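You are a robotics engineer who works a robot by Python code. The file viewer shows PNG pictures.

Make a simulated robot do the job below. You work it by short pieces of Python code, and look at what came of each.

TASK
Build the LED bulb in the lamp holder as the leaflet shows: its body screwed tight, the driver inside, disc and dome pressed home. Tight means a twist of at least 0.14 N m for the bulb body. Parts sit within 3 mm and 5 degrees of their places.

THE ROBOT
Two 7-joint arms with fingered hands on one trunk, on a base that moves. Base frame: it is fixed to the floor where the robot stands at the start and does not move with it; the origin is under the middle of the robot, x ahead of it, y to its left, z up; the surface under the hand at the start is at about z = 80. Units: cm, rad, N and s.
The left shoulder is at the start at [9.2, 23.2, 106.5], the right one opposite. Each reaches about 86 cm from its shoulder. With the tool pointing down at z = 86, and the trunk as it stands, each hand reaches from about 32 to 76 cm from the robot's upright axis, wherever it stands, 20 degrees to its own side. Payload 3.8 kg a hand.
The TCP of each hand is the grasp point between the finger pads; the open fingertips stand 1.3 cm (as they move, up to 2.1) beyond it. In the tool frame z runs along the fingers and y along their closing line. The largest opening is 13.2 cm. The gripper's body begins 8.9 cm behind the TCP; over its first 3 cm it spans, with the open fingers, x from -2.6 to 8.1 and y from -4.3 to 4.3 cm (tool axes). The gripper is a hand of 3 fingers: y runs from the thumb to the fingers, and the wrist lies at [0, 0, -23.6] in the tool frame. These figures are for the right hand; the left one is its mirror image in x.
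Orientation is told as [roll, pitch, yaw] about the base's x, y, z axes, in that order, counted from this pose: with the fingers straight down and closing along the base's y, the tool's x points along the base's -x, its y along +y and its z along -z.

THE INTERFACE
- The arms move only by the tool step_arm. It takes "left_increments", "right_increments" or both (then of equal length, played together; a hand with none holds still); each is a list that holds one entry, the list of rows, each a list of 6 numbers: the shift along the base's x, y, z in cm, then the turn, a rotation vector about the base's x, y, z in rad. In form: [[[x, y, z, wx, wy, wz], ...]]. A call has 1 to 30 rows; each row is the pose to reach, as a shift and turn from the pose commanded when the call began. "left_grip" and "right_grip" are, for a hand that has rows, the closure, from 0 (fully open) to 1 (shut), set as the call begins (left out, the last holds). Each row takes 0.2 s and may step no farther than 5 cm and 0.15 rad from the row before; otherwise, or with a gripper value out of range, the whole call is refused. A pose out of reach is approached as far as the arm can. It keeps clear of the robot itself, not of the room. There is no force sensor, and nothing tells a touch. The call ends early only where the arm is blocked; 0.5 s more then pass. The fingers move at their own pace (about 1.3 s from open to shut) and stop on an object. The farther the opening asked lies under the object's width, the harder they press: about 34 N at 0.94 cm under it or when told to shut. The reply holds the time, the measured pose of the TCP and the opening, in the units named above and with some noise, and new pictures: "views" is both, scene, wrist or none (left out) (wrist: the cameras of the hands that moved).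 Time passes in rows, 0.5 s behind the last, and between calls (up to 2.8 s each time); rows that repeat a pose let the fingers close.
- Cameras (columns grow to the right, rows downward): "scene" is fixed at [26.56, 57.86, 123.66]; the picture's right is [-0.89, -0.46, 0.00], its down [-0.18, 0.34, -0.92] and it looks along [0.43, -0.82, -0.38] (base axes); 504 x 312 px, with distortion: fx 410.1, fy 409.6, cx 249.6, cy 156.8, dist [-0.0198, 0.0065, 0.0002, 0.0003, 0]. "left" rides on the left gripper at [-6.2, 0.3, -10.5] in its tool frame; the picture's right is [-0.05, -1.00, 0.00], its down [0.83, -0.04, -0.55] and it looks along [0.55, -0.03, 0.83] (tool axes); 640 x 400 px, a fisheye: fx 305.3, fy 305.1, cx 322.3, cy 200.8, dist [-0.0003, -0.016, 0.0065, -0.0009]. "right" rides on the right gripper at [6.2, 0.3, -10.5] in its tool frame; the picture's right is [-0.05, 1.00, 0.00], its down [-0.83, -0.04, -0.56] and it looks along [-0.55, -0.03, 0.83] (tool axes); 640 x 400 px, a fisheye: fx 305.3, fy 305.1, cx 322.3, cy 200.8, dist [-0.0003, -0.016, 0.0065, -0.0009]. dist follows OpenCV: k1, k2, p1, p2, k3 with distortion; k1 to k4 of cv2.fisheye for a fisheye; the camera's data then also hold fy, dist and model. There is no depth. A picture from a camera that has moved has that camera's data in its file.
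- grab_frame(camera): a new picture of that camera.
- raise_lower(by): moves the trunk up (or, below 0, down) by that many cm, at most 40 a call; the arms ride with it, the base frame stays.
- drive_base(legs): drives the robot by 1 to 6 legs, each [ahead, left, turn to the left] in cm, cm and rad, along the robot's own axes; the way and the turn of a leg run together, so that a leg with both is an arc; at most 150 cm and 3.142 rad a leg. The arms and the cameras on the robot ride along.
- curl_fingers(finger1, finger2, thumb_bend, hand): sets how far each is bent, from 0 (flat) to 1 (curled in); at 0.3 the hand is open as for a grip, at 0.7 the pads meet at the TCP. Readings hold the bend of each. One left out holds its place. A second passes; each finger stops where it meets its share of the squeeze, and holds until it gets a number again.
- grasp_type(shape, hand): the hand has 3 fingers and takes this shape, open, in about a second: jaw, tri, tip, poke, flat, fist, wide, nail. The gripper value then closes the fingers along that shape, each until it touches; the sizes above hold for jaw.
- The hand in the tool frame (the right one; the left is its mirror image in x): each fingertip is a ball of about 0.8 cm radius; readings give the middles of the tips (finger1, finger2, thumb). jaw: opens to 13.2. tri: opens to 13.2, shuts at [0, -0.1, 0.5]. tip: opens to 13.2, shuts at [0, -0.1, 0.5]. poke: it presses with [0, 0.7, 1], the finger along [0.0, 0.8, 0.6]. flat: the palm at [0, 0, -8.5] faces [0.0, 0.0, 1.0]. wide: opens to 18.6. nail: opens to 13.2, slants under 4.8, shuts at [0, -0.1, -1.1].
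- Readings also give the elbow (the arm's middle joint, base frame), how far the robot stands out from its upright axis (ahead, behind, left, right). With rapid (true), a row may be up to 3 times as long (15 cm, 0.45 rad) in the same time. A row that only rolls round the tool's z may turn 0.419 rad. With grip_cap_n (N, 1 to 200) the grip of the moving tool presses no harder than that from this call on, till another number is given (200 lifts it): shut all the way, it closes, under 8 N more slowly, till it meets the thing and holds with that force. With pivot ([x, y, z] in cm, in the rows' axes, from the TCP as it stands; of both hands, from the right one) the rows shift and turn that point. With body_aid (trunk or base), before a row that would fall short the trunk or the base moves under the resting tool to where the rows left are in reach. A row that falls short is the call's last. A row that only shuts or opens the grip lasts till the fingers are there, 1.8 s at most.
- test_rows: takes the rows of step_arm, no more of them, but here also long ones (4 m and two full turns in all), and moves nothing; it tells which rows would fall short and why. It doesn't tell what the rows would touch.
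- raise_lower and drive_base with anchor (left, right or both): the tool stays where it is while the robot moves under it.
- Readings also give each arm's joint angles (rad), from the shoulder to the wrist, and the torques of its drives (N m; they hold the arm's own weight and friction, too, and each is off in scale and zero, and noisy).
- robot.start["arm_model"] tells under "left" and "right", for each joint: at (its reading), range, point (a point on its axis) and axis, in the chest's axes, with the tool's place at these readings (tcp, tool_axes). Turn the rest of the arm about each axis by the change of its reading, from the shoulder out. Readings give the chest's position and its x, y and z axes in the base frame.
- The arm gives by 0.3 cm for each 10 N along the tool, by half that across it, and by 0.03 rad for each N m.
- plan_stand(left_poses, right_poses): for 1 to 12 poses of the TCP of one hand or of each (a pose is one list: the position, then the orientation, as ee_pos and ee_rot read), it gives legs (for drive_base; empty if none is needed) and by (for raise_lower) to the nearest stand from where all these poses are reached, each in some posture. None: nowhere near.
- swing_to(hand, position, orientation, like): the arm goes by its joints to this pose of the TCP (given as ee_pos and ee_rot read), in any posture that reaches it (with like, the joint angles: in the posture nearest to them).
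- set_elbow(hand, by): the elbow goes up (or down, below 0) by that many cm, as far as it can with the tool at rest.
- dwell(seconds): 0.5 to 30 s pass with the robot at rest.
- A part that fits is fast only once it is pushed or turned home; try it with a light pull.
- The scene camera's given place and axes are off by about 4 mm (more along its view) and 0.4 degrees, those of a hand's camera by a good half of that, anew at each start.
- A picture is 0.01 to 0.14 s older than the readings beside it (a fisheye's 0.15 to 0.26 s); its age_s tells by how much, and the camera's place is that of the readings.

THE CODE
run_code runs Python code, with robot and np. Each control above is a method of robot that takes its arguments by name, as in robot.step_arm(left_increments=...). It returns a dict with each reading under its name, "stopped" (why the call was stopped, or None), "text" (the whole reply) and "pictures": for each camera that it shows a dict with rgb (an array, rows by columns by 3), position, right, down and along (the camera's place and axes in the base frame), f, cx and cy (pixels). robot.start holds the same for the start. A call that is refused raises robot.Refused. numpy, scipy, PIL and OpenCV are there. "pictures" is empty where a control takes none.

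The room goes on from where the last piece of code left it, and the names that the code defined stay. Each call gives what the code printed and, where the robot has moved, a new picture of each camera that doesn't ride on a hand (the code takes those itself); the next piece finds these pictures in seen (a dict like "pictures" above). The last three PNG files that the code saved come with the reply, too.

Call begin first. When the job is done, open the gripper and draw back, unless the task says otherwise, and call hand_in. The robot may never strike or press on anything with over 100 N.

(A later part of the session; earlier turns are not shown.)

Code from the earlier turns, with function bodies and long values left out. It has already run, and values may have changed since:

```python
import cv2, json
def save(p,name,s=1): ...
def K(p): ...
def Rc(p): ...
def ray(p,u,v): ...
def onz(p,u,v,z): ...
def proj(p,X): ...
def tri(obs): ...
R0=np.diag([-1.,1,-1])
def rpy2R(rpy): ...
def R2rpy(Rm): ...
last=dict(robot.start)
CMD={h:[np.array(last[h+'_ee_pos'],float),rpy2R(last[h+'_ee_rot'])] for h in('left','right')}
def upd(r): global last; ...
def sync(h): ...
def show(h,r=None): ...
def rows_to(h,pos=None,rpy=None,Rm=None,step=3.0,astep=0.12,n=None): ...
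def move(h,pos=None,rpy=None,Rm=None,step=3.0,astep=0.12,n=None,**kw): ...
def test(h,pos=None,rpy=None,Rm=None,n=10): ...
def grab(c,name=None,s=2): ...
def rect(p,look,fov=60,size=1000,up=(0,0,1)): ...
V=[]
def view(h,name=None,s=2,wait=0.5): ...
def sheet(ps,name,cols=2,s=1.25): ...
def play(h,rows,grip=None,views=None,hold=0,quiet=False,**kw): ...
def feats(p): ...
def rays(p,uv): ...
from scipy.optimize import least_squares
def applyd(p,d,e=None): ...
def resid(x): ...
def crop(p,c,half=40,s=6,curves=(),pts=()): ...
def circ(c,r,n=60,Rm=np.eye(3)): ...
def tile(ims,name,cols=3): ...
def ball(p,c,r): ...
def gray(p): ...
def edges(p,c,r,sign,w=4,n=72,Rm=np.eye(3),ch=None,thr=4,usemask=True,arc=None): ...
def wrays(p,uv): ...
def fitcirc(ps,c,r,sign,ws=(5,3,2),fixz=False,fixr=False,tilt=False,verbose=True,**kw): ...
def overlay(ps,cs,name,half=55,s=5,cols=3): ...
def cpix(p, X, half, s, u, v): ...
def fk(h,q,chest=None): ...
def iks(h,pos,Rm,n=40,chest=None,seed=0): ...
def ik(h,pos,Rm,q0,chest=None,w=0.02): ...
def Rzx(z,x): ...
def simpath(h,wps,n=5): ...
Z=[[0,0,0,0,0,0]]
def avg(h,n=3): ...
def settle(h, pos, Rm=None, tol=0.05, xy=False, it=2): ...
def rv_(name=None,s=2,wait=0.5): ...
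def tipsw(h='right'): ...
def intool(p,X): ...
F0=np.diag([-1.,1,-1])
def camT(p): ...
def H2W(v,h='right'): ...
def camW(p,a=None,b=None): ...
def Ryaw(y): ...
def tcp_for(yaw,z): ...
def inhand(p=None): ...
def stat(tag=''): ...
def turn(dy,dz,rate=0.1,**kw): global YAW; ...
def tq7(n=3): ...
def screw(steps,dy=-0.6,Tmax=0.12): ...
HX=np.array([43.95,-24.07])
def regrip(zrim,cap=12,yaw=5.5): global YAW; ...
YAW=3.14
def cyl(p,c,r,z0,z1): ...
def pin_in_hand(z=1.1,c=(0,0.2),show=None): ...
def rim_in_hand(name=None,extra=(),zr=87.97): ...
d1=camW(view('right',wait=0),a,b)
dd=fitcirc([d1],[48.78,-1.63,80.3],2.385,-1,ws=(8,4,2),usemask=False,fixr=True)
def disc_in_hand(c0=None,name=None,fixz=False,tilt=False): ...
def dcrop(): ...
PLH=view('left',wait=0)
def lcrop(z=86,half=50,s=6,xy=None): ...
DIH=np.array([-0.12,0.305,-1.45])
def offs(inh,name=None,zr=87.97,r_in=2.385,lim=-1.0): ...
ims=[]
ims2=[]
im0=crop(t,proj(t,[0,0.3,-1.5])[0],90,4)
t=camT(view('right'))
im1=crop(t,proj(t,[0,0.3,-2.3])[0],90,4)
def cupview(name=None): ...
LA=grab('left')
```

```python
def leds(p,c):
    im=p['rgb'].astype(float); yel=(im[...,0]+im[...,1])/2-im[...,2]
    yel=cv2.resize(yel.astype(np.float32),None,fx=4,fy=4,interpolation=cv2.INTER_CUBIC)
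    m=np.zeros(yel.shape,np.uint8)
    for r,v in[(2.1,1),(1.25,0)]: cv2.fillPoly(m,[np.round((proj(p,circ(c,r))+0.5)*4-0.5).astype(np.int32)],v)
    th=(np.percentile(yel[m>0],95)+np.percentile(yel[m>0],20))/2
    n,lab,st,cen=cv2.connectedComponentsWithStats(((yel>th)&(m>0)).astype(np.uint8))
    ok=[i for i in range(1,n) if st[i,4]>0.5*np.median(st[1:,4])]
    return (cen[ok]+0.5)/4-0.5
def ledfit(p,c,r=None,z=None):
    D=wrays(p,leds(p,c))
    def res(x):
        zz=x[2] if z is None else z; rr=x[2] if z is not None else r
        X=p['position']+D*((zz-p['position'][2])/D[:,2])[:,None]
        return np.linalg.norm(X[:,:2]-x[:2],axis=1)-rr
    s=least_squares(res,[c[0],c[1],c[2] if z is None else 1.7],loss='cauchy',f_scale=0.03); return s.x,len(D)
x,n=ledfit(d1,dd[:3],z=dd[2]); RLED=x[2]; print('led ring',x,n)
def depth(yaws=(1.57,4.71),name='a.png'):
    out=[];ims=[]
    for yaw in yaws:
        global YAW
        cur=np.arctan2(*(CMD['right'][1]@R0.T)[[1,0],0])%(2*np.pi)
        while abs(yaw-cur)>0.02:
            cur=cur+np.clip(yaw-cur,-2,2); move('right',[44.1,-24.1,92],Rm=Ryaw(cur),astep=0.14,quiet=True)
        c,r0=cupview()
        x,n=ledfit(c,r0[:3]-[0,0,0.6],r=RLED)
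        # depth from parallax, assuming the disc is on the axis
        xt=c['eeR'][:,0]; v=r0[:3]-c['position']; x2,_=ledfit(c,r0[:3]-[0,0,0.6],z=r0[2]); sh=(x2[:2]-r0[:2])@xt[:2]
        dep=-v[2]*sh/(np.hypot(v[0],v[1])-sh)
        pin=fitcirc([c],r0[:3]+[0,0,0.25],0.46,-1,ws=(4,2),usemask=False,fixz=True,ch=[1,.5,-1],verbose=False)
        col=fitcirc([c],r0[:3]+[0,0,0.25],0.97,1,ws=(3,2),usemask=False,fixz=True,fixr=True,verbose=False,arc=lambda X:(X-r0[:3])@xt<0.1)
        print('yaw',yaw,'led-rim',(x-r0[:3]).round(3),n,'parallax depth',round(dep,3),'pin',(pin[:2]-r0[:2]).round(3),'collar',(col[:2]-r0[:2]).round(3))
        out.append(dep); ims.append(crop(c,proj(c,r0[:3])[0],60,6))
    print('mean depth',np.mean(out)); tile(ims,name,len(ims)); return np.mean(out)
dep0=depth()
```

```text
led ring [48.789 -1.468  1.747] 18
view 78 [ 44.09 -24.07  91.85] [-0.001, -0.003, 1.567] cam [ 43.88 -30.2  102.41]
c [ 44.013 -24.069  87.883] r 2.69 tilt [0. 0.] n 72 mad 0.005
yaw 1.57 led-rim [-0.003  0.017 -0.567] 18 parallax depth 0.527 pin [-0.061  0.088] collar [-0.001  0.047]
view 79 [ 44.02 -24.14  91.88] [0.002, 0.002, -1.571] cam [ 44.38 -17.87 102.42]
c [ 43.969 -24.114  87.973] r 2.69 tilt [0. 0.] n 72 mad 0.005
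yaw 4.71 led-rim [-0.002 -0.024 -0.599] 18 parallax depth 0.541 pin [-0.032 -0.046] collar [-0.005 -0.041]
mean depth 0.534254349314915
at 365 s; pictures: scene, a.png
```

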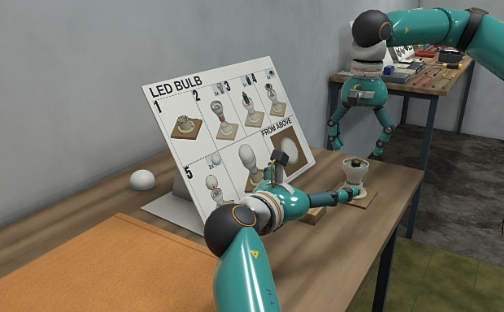

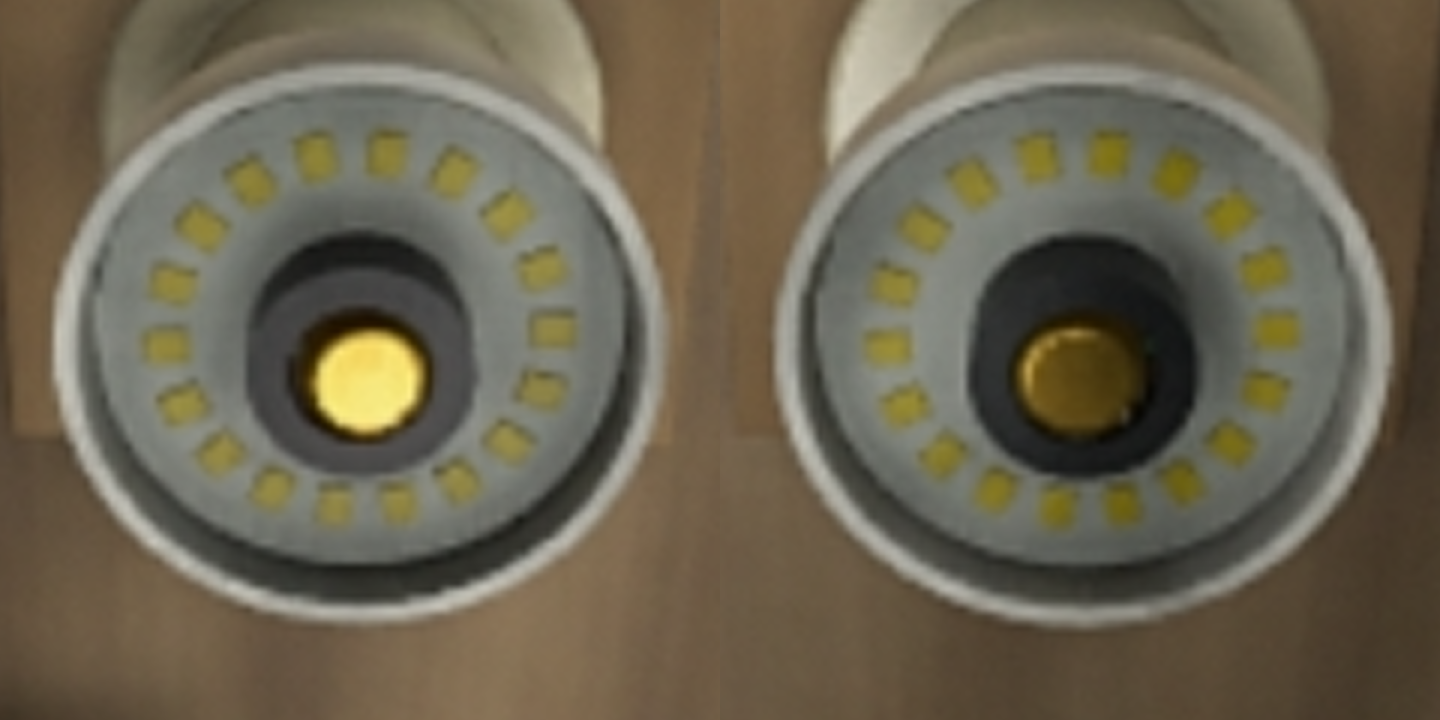

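```python
move('right',[44.1,-24.1,92],Rm=Ryaw(3.14),astep=0.14,quiet=True)
move('right',[44.4,-24.1,91],Rm=Ryaw(1.57),astep=0.14,grip=0.97,grip_cap_n=30,hold=3)
print(last['right_fingertips'])
move('right',[44.42,-24.1,90.1],step=0.5)
print(last['right_fingertips'])
def tipcentre():
    T=np.array(last['right_fingertips']); yf=T[:2,1].mean(); yt=T[2,1]
    return (1.44+yf**2-yt**2)/(2*(yf-yt))
PC=np.array([0.0,tipcentre()+0.05,-1.2]); print(PC)
for k in range(3):
    e=offs(PC,'a.png',r_in=0.97)
    if np.abs(e).max()<0.06: break
    move('right',CMD['right'][0]+np.r_[e*0.8,0],n=2,quiet=True)
tile([lcrop(88.5,40,9)],'b.png',1); stat()
```

```text
right t 370.7 pos [44.2, -24.11, 90.64] rot [-0.001, -0.002, 1.567] w 0.31 stopped None | cmd [ 44.4 -24.1  91. ] [0.   0.   1.57]
[[1.19, 0.91, 0.52], [-1.24, 0.99, 0.52], [0.01, -1.05, 0.45]]
right t 371.6 pos [44.29, -23.96, 90.11] rot [-0.001, -0.002, 1.567] w 0.31 stopped None | cmd [ 44.42 -24.1   90.1 ] [0.   0.   1.57]
[[1.19, 0.91, 0.52], [-1.24, 0.99, 0.52], [0.01, -1.05, 0.45]]
[ 0.    0.36 -1.2 ]
view 80 [ 44.31 -23.96  90.1 ] [-0.002, -0.002, 1.57] cam [ 44.07 -30.36 100.49]
inner [ 43.977 -24.031] flange [ 43.984 -24.05 ] part [ 43.952 -23.957  88.899] rim-part [ 0.024 -0.074] flange-part [ 0.031 -0.092]
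view 81 [ 44.3  -24.2   90.09] [-0.003, 0.0, 1.568] cam [ 43.96 -30.42 100.5 ]
inner [ 44.012 -24.123] flange [ 44.023 -24.162] part [ 43.944 -24.199  88.889] rim-part [0.068 0.076] flange-part [0.079 0.037]
view 82 [ 44.36 -23.98  90.05] [-0.003, 0.0, 1.568] cam [ 43.91 -30.42 100.47]
inner [ 43.984 -23.966] flange [ 43.994 -23.996] part [ 44.004 -23.979  88.849] rim-part [-0.02   0.013] flange-part [-0.01  -0.017]
 cmd [ 44.5  -24.12  90.1 ] pos [44.36, -23.98, 90.05] rot [-0.003, 0.0, 1.568] w 0.31 tq [11.02, 1.79, 5.49, -1.1, 0.02, -0.03, -0.06]
at 374 s; pictures: scene, a.png, b.png
```

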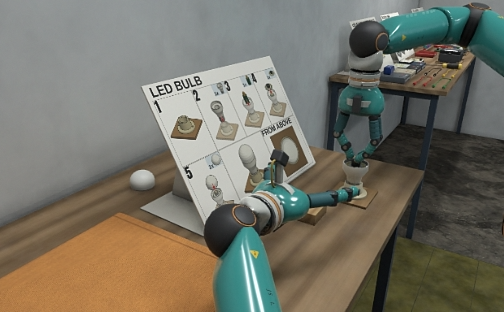

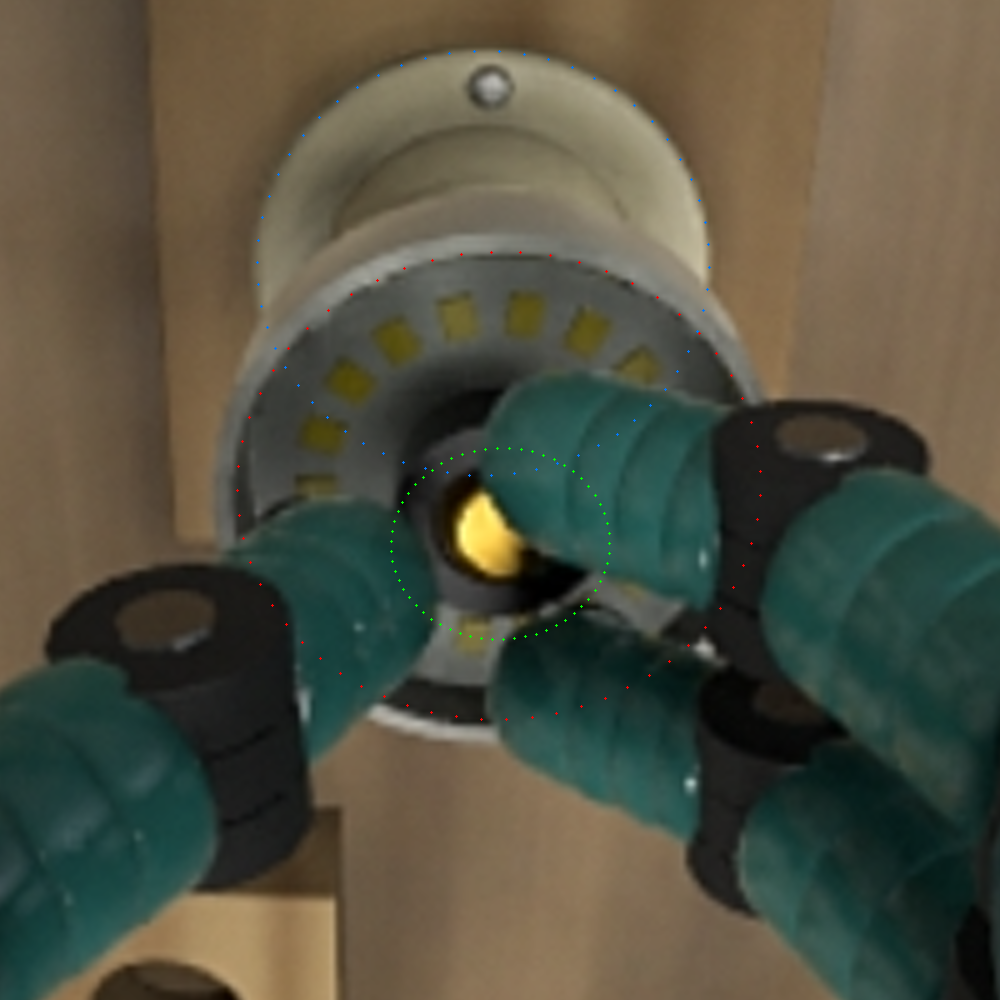

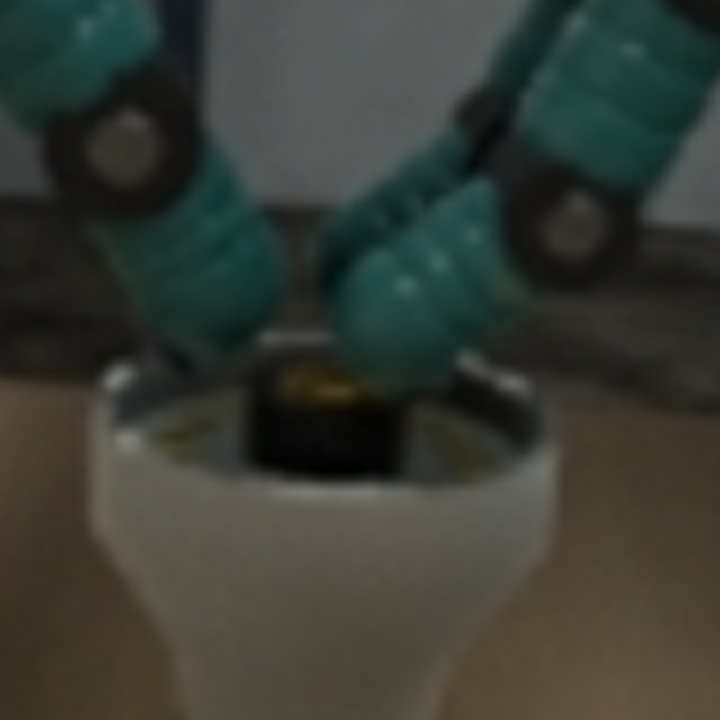

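```python
def tqavg(h='right',n=3):
    a=[]
    for i in range(n):
        upd(robot.dwell(seconds=0.5)); a.append(last[h+'_joint torques'])
    return np.mean(a,0)
def force(T,T0,h='right'):
    f=fk(h,last[h+'_joint angles']); J=np.array([np.cross(f[3][i],f[0]-f[2][i])/100 for i in range(7)])
    w=np.array([1/.4,1/.4,1/.3,1/.2,1/.1,1/.1,0])
    return np.linalg.lstsq(J*w[:,None],(T-T0)*w,rcond=None)[0]   # force that the hand exerts
T0=tqavg(n=4)
ims=[];ims2=[]
move('right',CMD['right'][0]+[0,0,-0.45],n=3,quiet=True)
for k in range(9):
    move('right',CMD['right'][0]+[0,0,-0.15],n=2,quiet=True); T=tqavg(n=2); Fo=force(T,T0)
    print('cmd',CMD['right'][0][2].round(2),last['right_ee_pos'],'F',Fo.round(1),last['right_gripper_width'],last['right_fingertips'])
    t=camT(view('right',wait=0)); ims.append(lcrop(88.5,35,7)); ims2.append(crop(t,proj(t,[0,0.3,-1.5])[0],80,3))
    if Fo[2]<-22: break
tile(ims,'a.png',3); tile(ims2,'b.png',3)
```

```text
cmd 89.5 [44.4, -24.11, 89.73] F [ 0.5  1.3 -7.5] 0.26 [[1.15, 0.88, 0.57], [-1.15, 0.85, 0.52], [0.01, -1.05, 0.45]]
view 83 [ 44.4  -24.11  89.73] [-0.004, -0.003, 1.566] cam [ 44.13 -30.26 100.13]
cmd 89.35 [44.45, -23.89, 89.79] F [  0.6   2.2 -10.8] 0.32 [[1.24, 0.98, 0.52], [-1.16, 1.05, 0.53], [0.01, -1.05, 0.45]]
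view 84 [ 44.45 -23.89  89.79] [-0.003, 0.0, 1.568] cam [ 44.17 -30.24 100.12]
cmd 89.2 [44.41, -23.89, 89.78] F [  0.7   1.7 -14.9] 0.3 [[1.24, 0.98, 0.52], [-1.29, 0.86, 0.5], [0.01, -1.05, 0.45]]
view 85 [ 44.41 -23.89  89.78] [-0.004, -0.003, 1.57] cam [ 44.12 -30.27 100.09]
cmd 89.05 [44.43, -23.89, 89.75] F [  0.7   2.  -16.4] 0.43 [[1.24, 0.98, 0.52], [-1.18, 0.97, 0.49], [0.01, -1.05, 0.45]]
view 86 [ 44.43 -23.89  89.75] [-0.004, -0.001, 1.567] cam [ 44.1  -30.36 100.15]
cmd 88.9 [44.47, -23.89, 89.82] F [  2.1   3.5 -22.6] 0.25 [[1.24, 1.01, 0.65], [-1.16, 1.0, 0.63], [0.01, -1.05, 0.45]]
view 87 [ 44.47 -23.89  89.82] [-0.005, 0.0, 1.569] cam [ 44.17 -30.24 100.3 ]
at 386 s; pictures: scene, a.png, b.png
```

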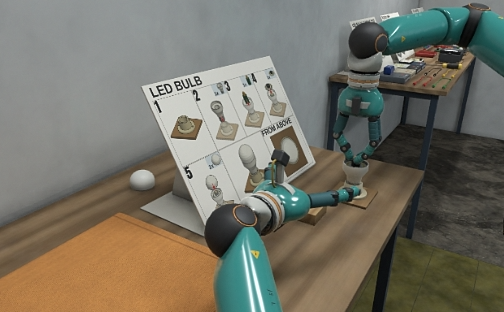

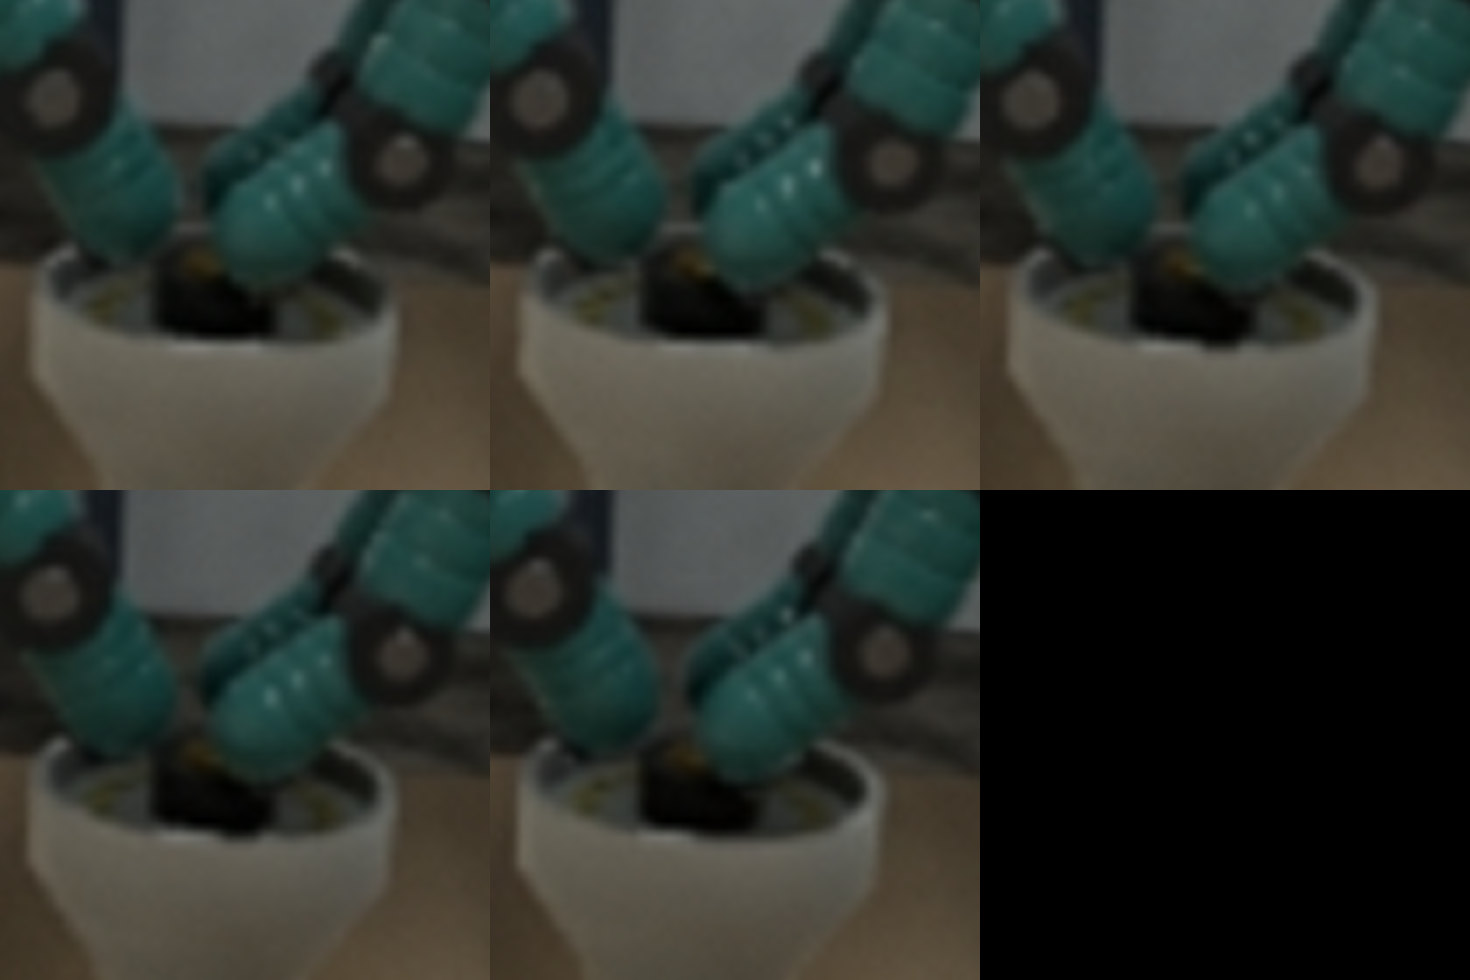

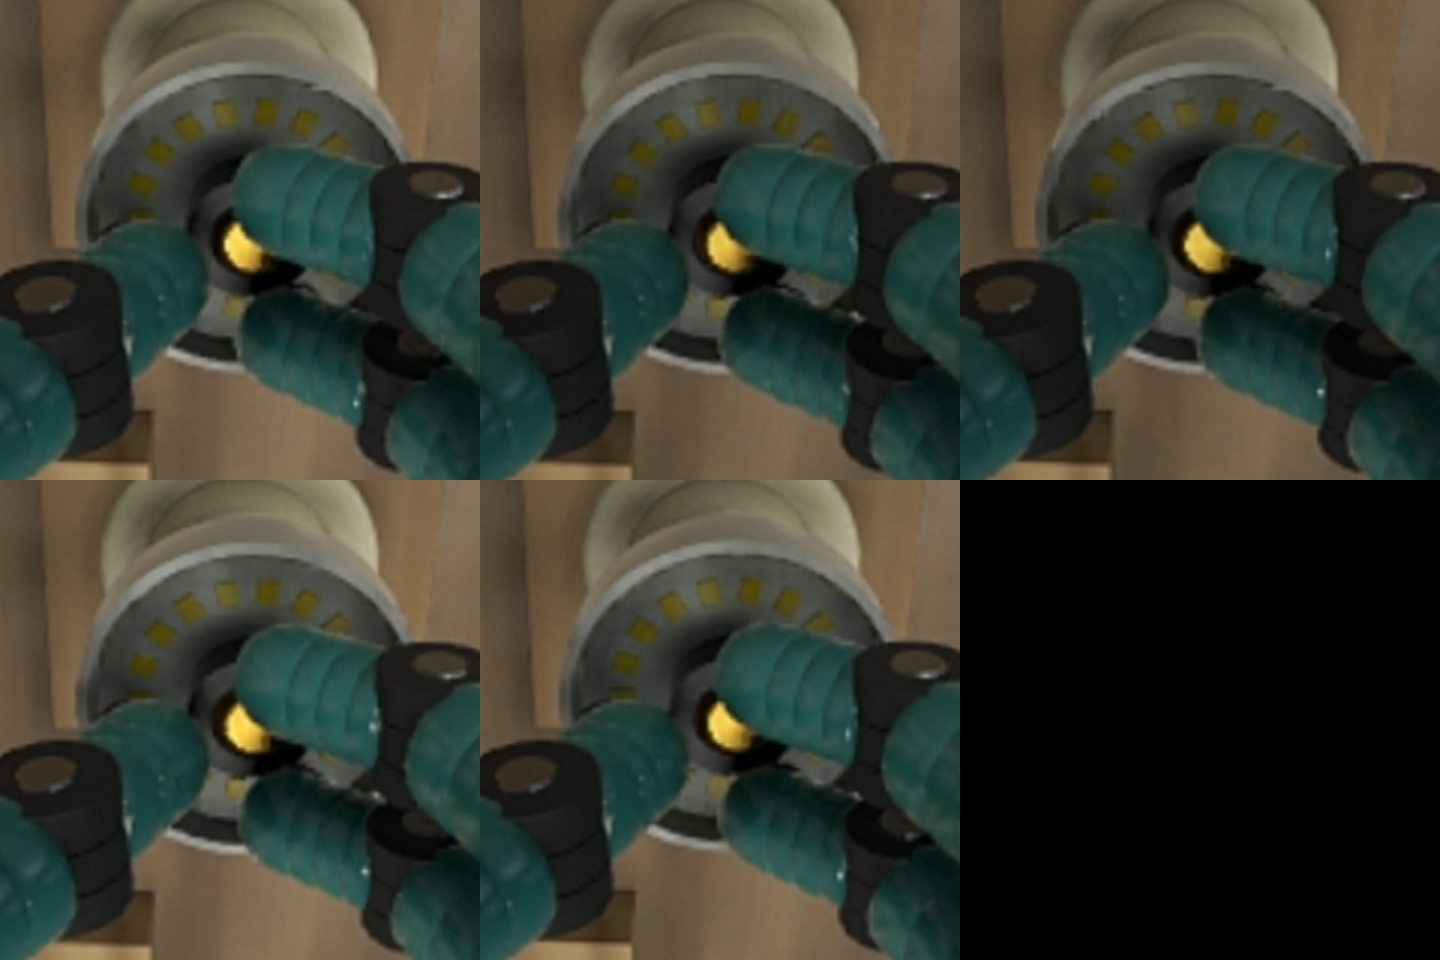

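```python
move('right',CMD['right'][0]+[0,0,1.5],n=4)
move('right',[44.1,-24.1,92],Rm=Ryaw(1.57),grip=0.5,hold=3)
dep1=depth(); print(dep0,dep1)
LB=grab('left'); tile([crop(L_,proj(PLH,np.r_[HX,88])[0],35,12) for L_ in (LA,LB)],'b.png',2)
```

```text
right t 386.9 pos [44.48, -23.99, 90.32] rot [-0.003, -0.001, 1.566] w 0.35 stopped None | cmd [ 44.5  -24.12  90.4 ] [0.   0.   1.57]
right t 387.9 pos [44.01, -24.06, 91.94] rot [-0.003, -0.001, 1.566] w 6.57 stopped None | cmd [ 44.1 -24.1  92. ] [0.   0.   1.57]
view 88 [ 44.01 -24.06  91.91] [-0.003, -0.001, 1.566] cam [ 43.78 -30.2  102.24]
c [ 43.98  -24.125  88.097] r 2.69 tilt [0. 0.] n 72 mad 0.006
yaw 1.57 led-rim [-0.007  0.005 -0.555] 18 parallax depth 0.542 pin [-0.064  0.086] collar [-0.009  0.047]
view 89 [ 43.88 -24.13  92.  ] [0.001, -0.003, -1.574] cam [ 44.35 -17.93 102.53]
c [ 43.86  -24.165  88.042] r 2.69 tilt [0. 0.] n 72 mad 0.006
yaw 4.71 led-rim [-0.001 -0.025 -0.595] 18 parallax depth 0.538 pin [-0.027 -0.044] collar [-0.    -0.039]
mean depth 0.5397994101879289
0.534254349314915 0.5397994101879289
at 396 s; pictures: scene, a.png, b.png
```

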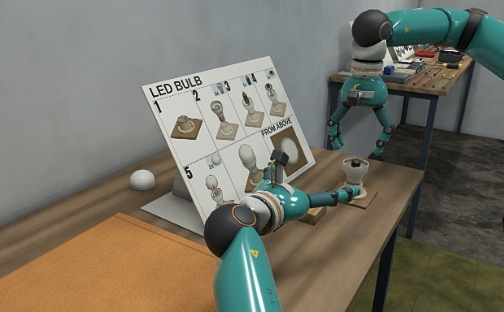

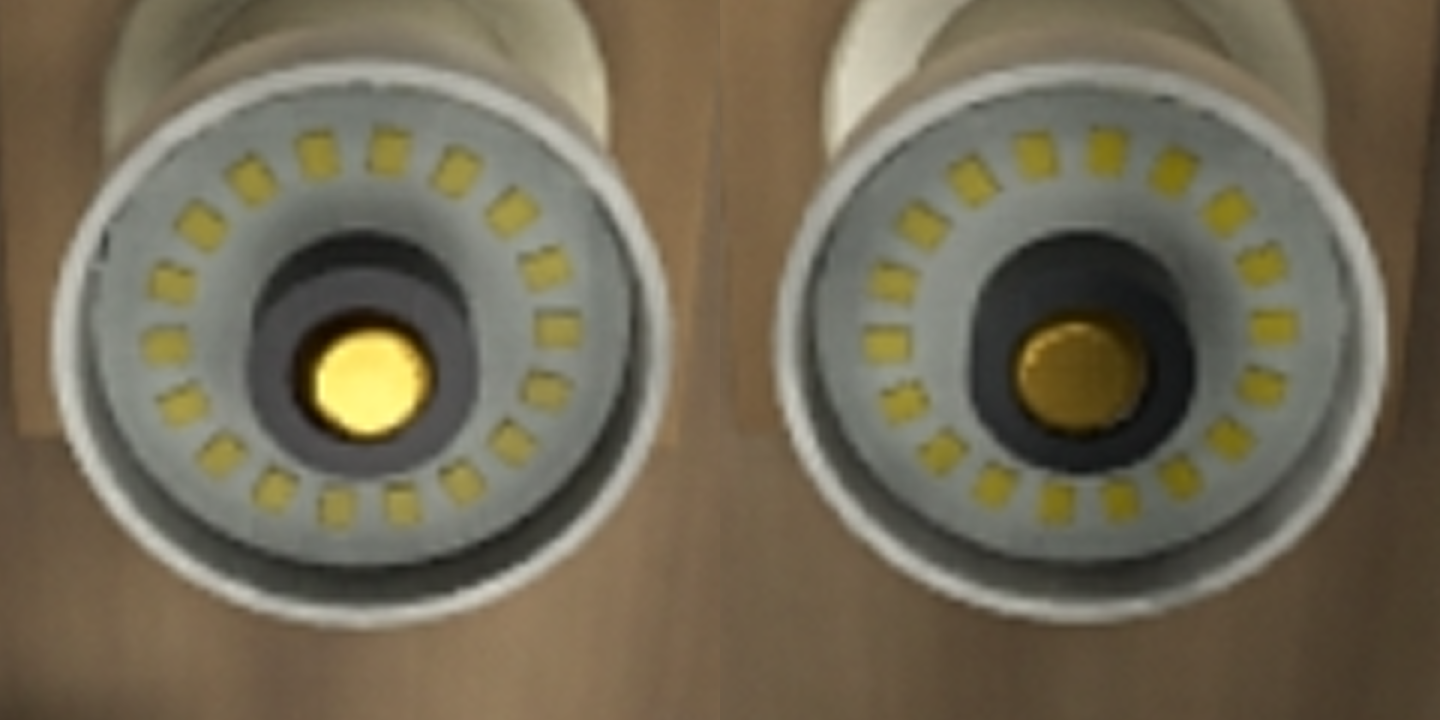

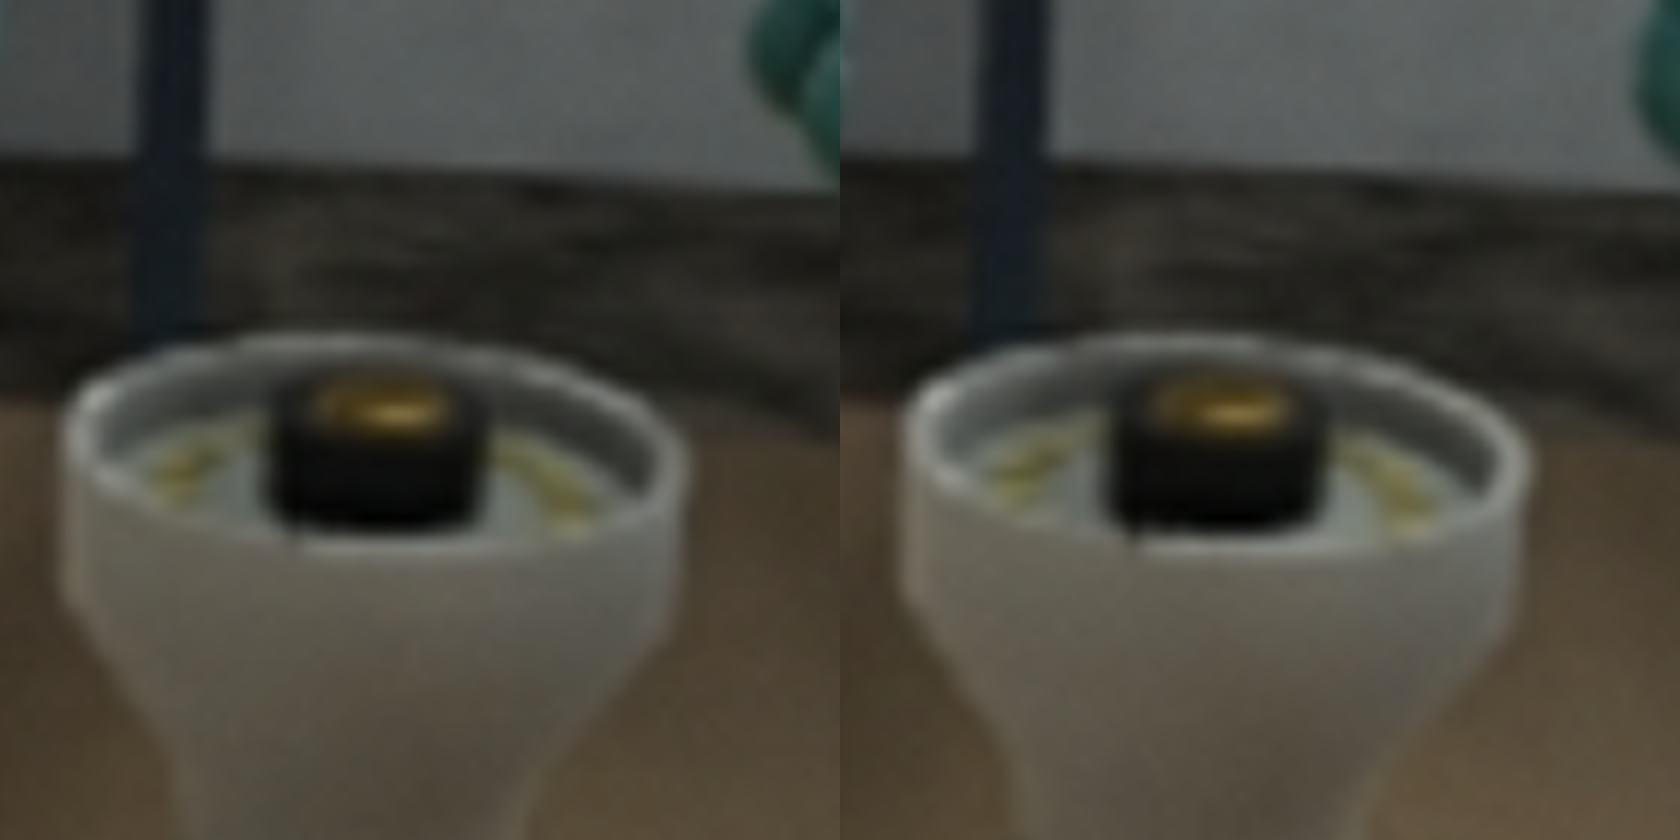

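```python
def fitz(p,c,r,sign,arc,ws=(4,2,2),thr=1.5):
    z=c[2]
    for w in ws:
        e=edges(p,[c[0],c[1],z],r,sign,w,n=144,usemask=False,thr=thr,arc=arc); D=wrays(p,e)
        def res(x):
            X=p['position']+D*((x[0]-p['position'][2])/D[:,2])[:,None]; return np.linalg.norm(X[:,:2]-np.array(c[:2]),axis=1)-r
        s=least_squares(res,[z],loss='cauchy',f_scale=0.02); z=s.x[0]
    return z,len(e),np.median(np.abs(s.fun))
ims=[]
for i in [11,13,15,46,79,88]:
    t=camT(V[i]); z0={11:-2.7,13:0.04,15:0.04,46:-5.6,79:-3.9,88:-3.9}[i]
    c0=F0@((np.r_[[49.97,-11.5] if i<20 else [44,-24.1],0]-V[i]['ee'])@V[i]['eeR']); c0[2]=z0
    y=fitcirc([t],c0,2.69,-1,ws=(6,3,2),usemask=False,fixr=True,verbose=False)
    yi=fitcirc([t],y[:3],2.5,1,ws=(2,2),usemask=False,fixz=True,verbose=False)
    far=lambda X:(X[0]-y[0])>1.5
    zc=fitz(t,y[:3]-[0,0,0.8 if i<70 else 0.6],yi[3] if i<70 else 2.385,-1,far)
    print(i,'rim',y[:3],'inner r',yi[3].round(3),(yi[:2]-y[:2]).round(3),'corner depth',round(y[2]-zc[0],3),zc[1:])
    ims.append(crop(t,proj(t,y[:3]+[1,0,-.3])[0],45,6,[proj(t,circ(yi[:3],yi[3])),proj(t,circ([y[0],y[1],zc[0]],yi[3] if i<70 else 2.385))]))
tile(ims,'a.png',3)
for i in [47,49,50,52]:
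    t=camT(V[i]); c0=F0@((np.array([48.79,-1.5,80.27])-V[i]['ee'])@V[i]['eeR'])
    y=fitcirc([t],c0,2.385,-1,ws=(7,3,2),usemask=False,fixr=True,verbose=False,arc=lambda X:(X[0]-c0[0])<-1.5 or ((X[0]-c0[0])>0.8 and X[1]-c0[1]<0))
    h=fitcirc([t],y[:3]+[0,0,0.85],0.62,1,ws=(4,2),usemask=False,fixz=True,thr=1.5,verbose=False)
    zt=fitz(t,y[:3]+[0,0,0.9],h[3],1,None); zb=fitz(t,y[:3]-[0,0,0.2],h[3],-1,lambda X:X[0]-y[0]>0.35)
    print(i,'hole r',h[3].round(3),'collar top over plate',round(zt[0]-y[2],3),'table under plate',round(y[2]-zb[0],3),'total',round(zt[0]-zb[0],3))
```

```text
11 rim [ 0.088  0.037 -2.835] inner r 2.495 [-0.013  0.004] corner depth 0.934 (43, np.float64(0.007008145716457026))
13 rim [-0.096  0.127  0.035] inner r 2.496 [-0.011  0.002] corner depth 0.906 (43, np.float64(0.0061664534744649835))
15 rim [0.051 0.088 0.021] inner r 2.496 [-0.009  0.002] corner depth 0.903 (43, np.float64(0.005955693044736865))
46 rim [ 0.077 -0.072 -6.674] inner r 2.632 [0.08  0.044] corner depth 0.673 (45, np.float64(0.04833986542872326))
79 rim [-0.029 -0.053 -3.901] inner r 2.494 [-0.013 -0.004] corner depth 0.604 (41, np.float64(0.006445742862418058))
88 rim [-0.068  0.044 -3.82 ] inner r 2.499 [-0.015  0.005] corner depth 0.598 (41, np.float64(0.006885008104000612))
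47 hole r 0.623 collar top over plate 0.895 table under plate 0.075 total 0.969
49 hole r 0.628 collar top over plate 0.882 table under plate 0.109 total 0.991
50 hole r 0.623 collar top over plate 0.903 table under plate 0.091 total 0.993
52 hole r 0.627 collar top over plate 0.895 table under plate 0.09 total 0.986
at 396 s; pictures: a.png
```

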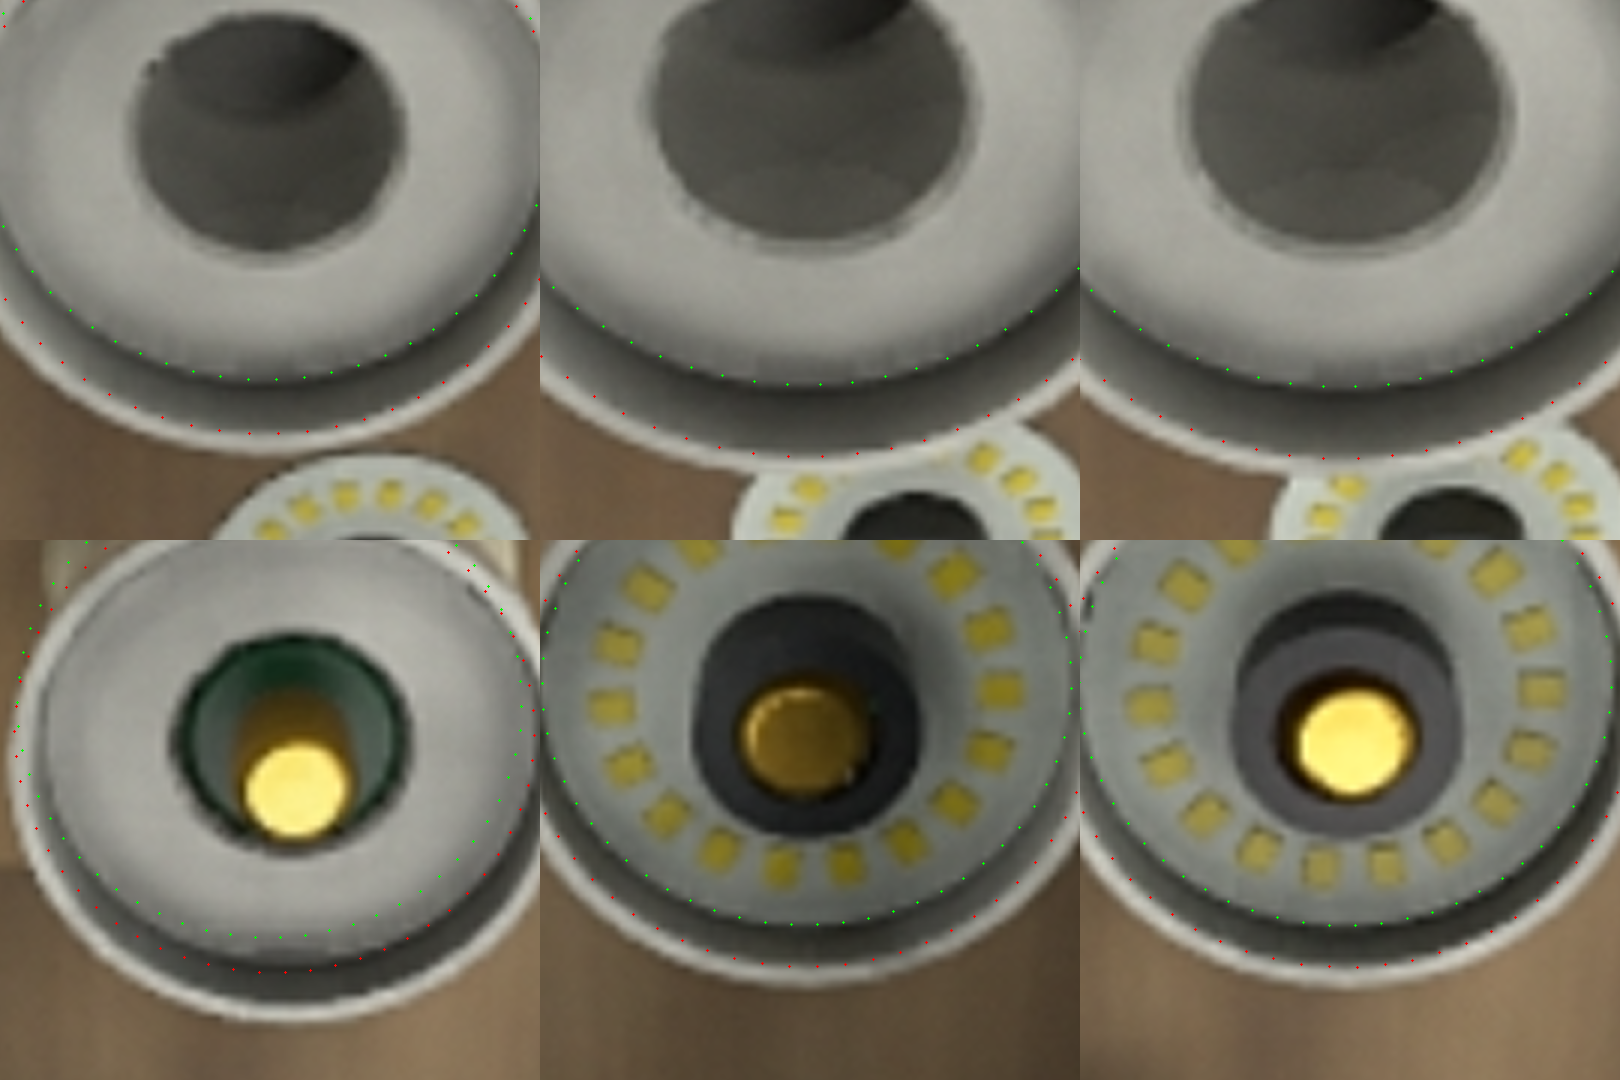

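```python
def pulltest(cap=4,zg=88.98):
    cur=np.arctan2(*(CMD['right'][1]@R0.T)[[1,0],0])%(2*np.pi)
    if cur>3.2: move('right',[44.1,-24.1,92],Rm=Ryaw(3.14),astep=0.14,quiet=True)
    move('right',[44.42,-24.12,91],Rm=Ryaw(1.57),astep=0.14,grip=0.89,hold=3,quiet=True)
    move('right',[44.42,-24.12,90.0],step=0.5,quiet=True)
    PC=np.array([-0.03,0.32,-1.0])
    for k in range(3):
        e=offs(PC)
        if np.abs(e).max()<0.06: break
        move('right',CMD['right'][0]+np.r_[e*0.8,0],n=2,quiet=True)
    T0=tqavg(n=3)
    for z in [89.5,89.2,zg]:
        move('right',np.r_[CMD['right'][0][:2],z],n=2,quiet=True); print(z,last['right_ee_pos'],force(tqavg(n=2),T0).round(1))
    play('right',Z,grip=1.0,grip_cap_n=cap,hold=8); print(last['right_fingertips'],force(tqavg(n=2),T0).round(1))
    ims=[];ims2=[]
    for k in range(6):
        if k: move('right',CMD['right'][0]+[0,0,0.12],n=2,quiet=True)
        print(CMD['right'][0][2].round(2),last['right_ee_pos'],force(tqavg(n=2),T0).round(1),last['right_gripper_width'])
        t=camT(view('right',wait=0)); ims.append(lcrop(88.5,35,7)); ims2.append(crop(t,proj(t,[0,0.3,-1.5])[0],80,3))
    tile(ims,'a.png',3); tile(ims2,'b.png',3)
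pulltest()
```

```text
view 90 [ 44.19 -24.07  90.01] [0.001, 0.0, 1.572] cam [ 44.02 -30.39 100.5 ]
inner [ 43.852 -24.055] flange [ 43.842 -24.065] part [ 43.869 -24.1    89.01 ] rim-part [-0.017  0.046] flange-part [-0.027  0.035]
89.5 [44.23, -24.07, 89.46] [-0.  -0.2  0.7]
89.2 [44.33, -23.89, 89.24] [-0.2 -0.2  0.2]
88.98 [44.35, -24.05, 88.91] [ 1.2  0.3 -2.3]
right t 411.3 pos [44.27, -23.99, 89.0] rot [0.001, 0.0, 1.572] w 0.99 stopped None | cmd [ 44.42 -24.12  88.98] [0.   0.   1.57]
[[1.23, 1.41, 0.49], [-1.19, 1.3, 0.48], [0.02, -1.27, 0.43]] [ 0.9  0.3 -1.3]
88.98 [44.27, -23.99, 89.0] [ 1.   0.2 -1. ] 0.99
view 91 [ 44.27 -23.99  89.  ] [0.001, 0.0, 1.572] cam [ 44.07 -30.32  99.37]
89.1 [44.26, -23.99, 89.0] [ 1.4 -1.7 -0.4] 1.05
view 92 [ 44.26 -24.03  89.02] [0.001, 0.0, 1.572] cam [ 44.06 -30.36  99.38]
89.22 [44.21, -24.13, 89.13] [-0.  -0.7 -0.7] 1.09
view 93 [ 44.19 -24.13  89.13] [0.001, 0.0, 1.572] cam [ 43.94 -30.37  99.64]
89.34 [44.32, -24.15, 89.21] [ 0.2  0.1 -0.5] 0.99
view 94 [ 44.32 -24.14  89.25] [0.001, 0.0, 1.572] cam [ 43.97 -30.33  99.75]
89.46 [44.29, -24.12, 89.45] [ 0.5 -1.2 -0.1] 0.89
view 95 [ 44.29 -24.12  89.45] [0.001, 0.0, 1.572] cam [ 44.12 -30.36 100.  ]
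89.58 [44.17, -24.05, 89.52] [ 0.3 -0.1 -0.1] 0.75
view 96 [ 44.17 -24.05  89.52] [0.001, 0.0, 1.572] cam [ 44.09 -30.51  99.98]
at 424 s; pictures: scene, a.png, b.png
```

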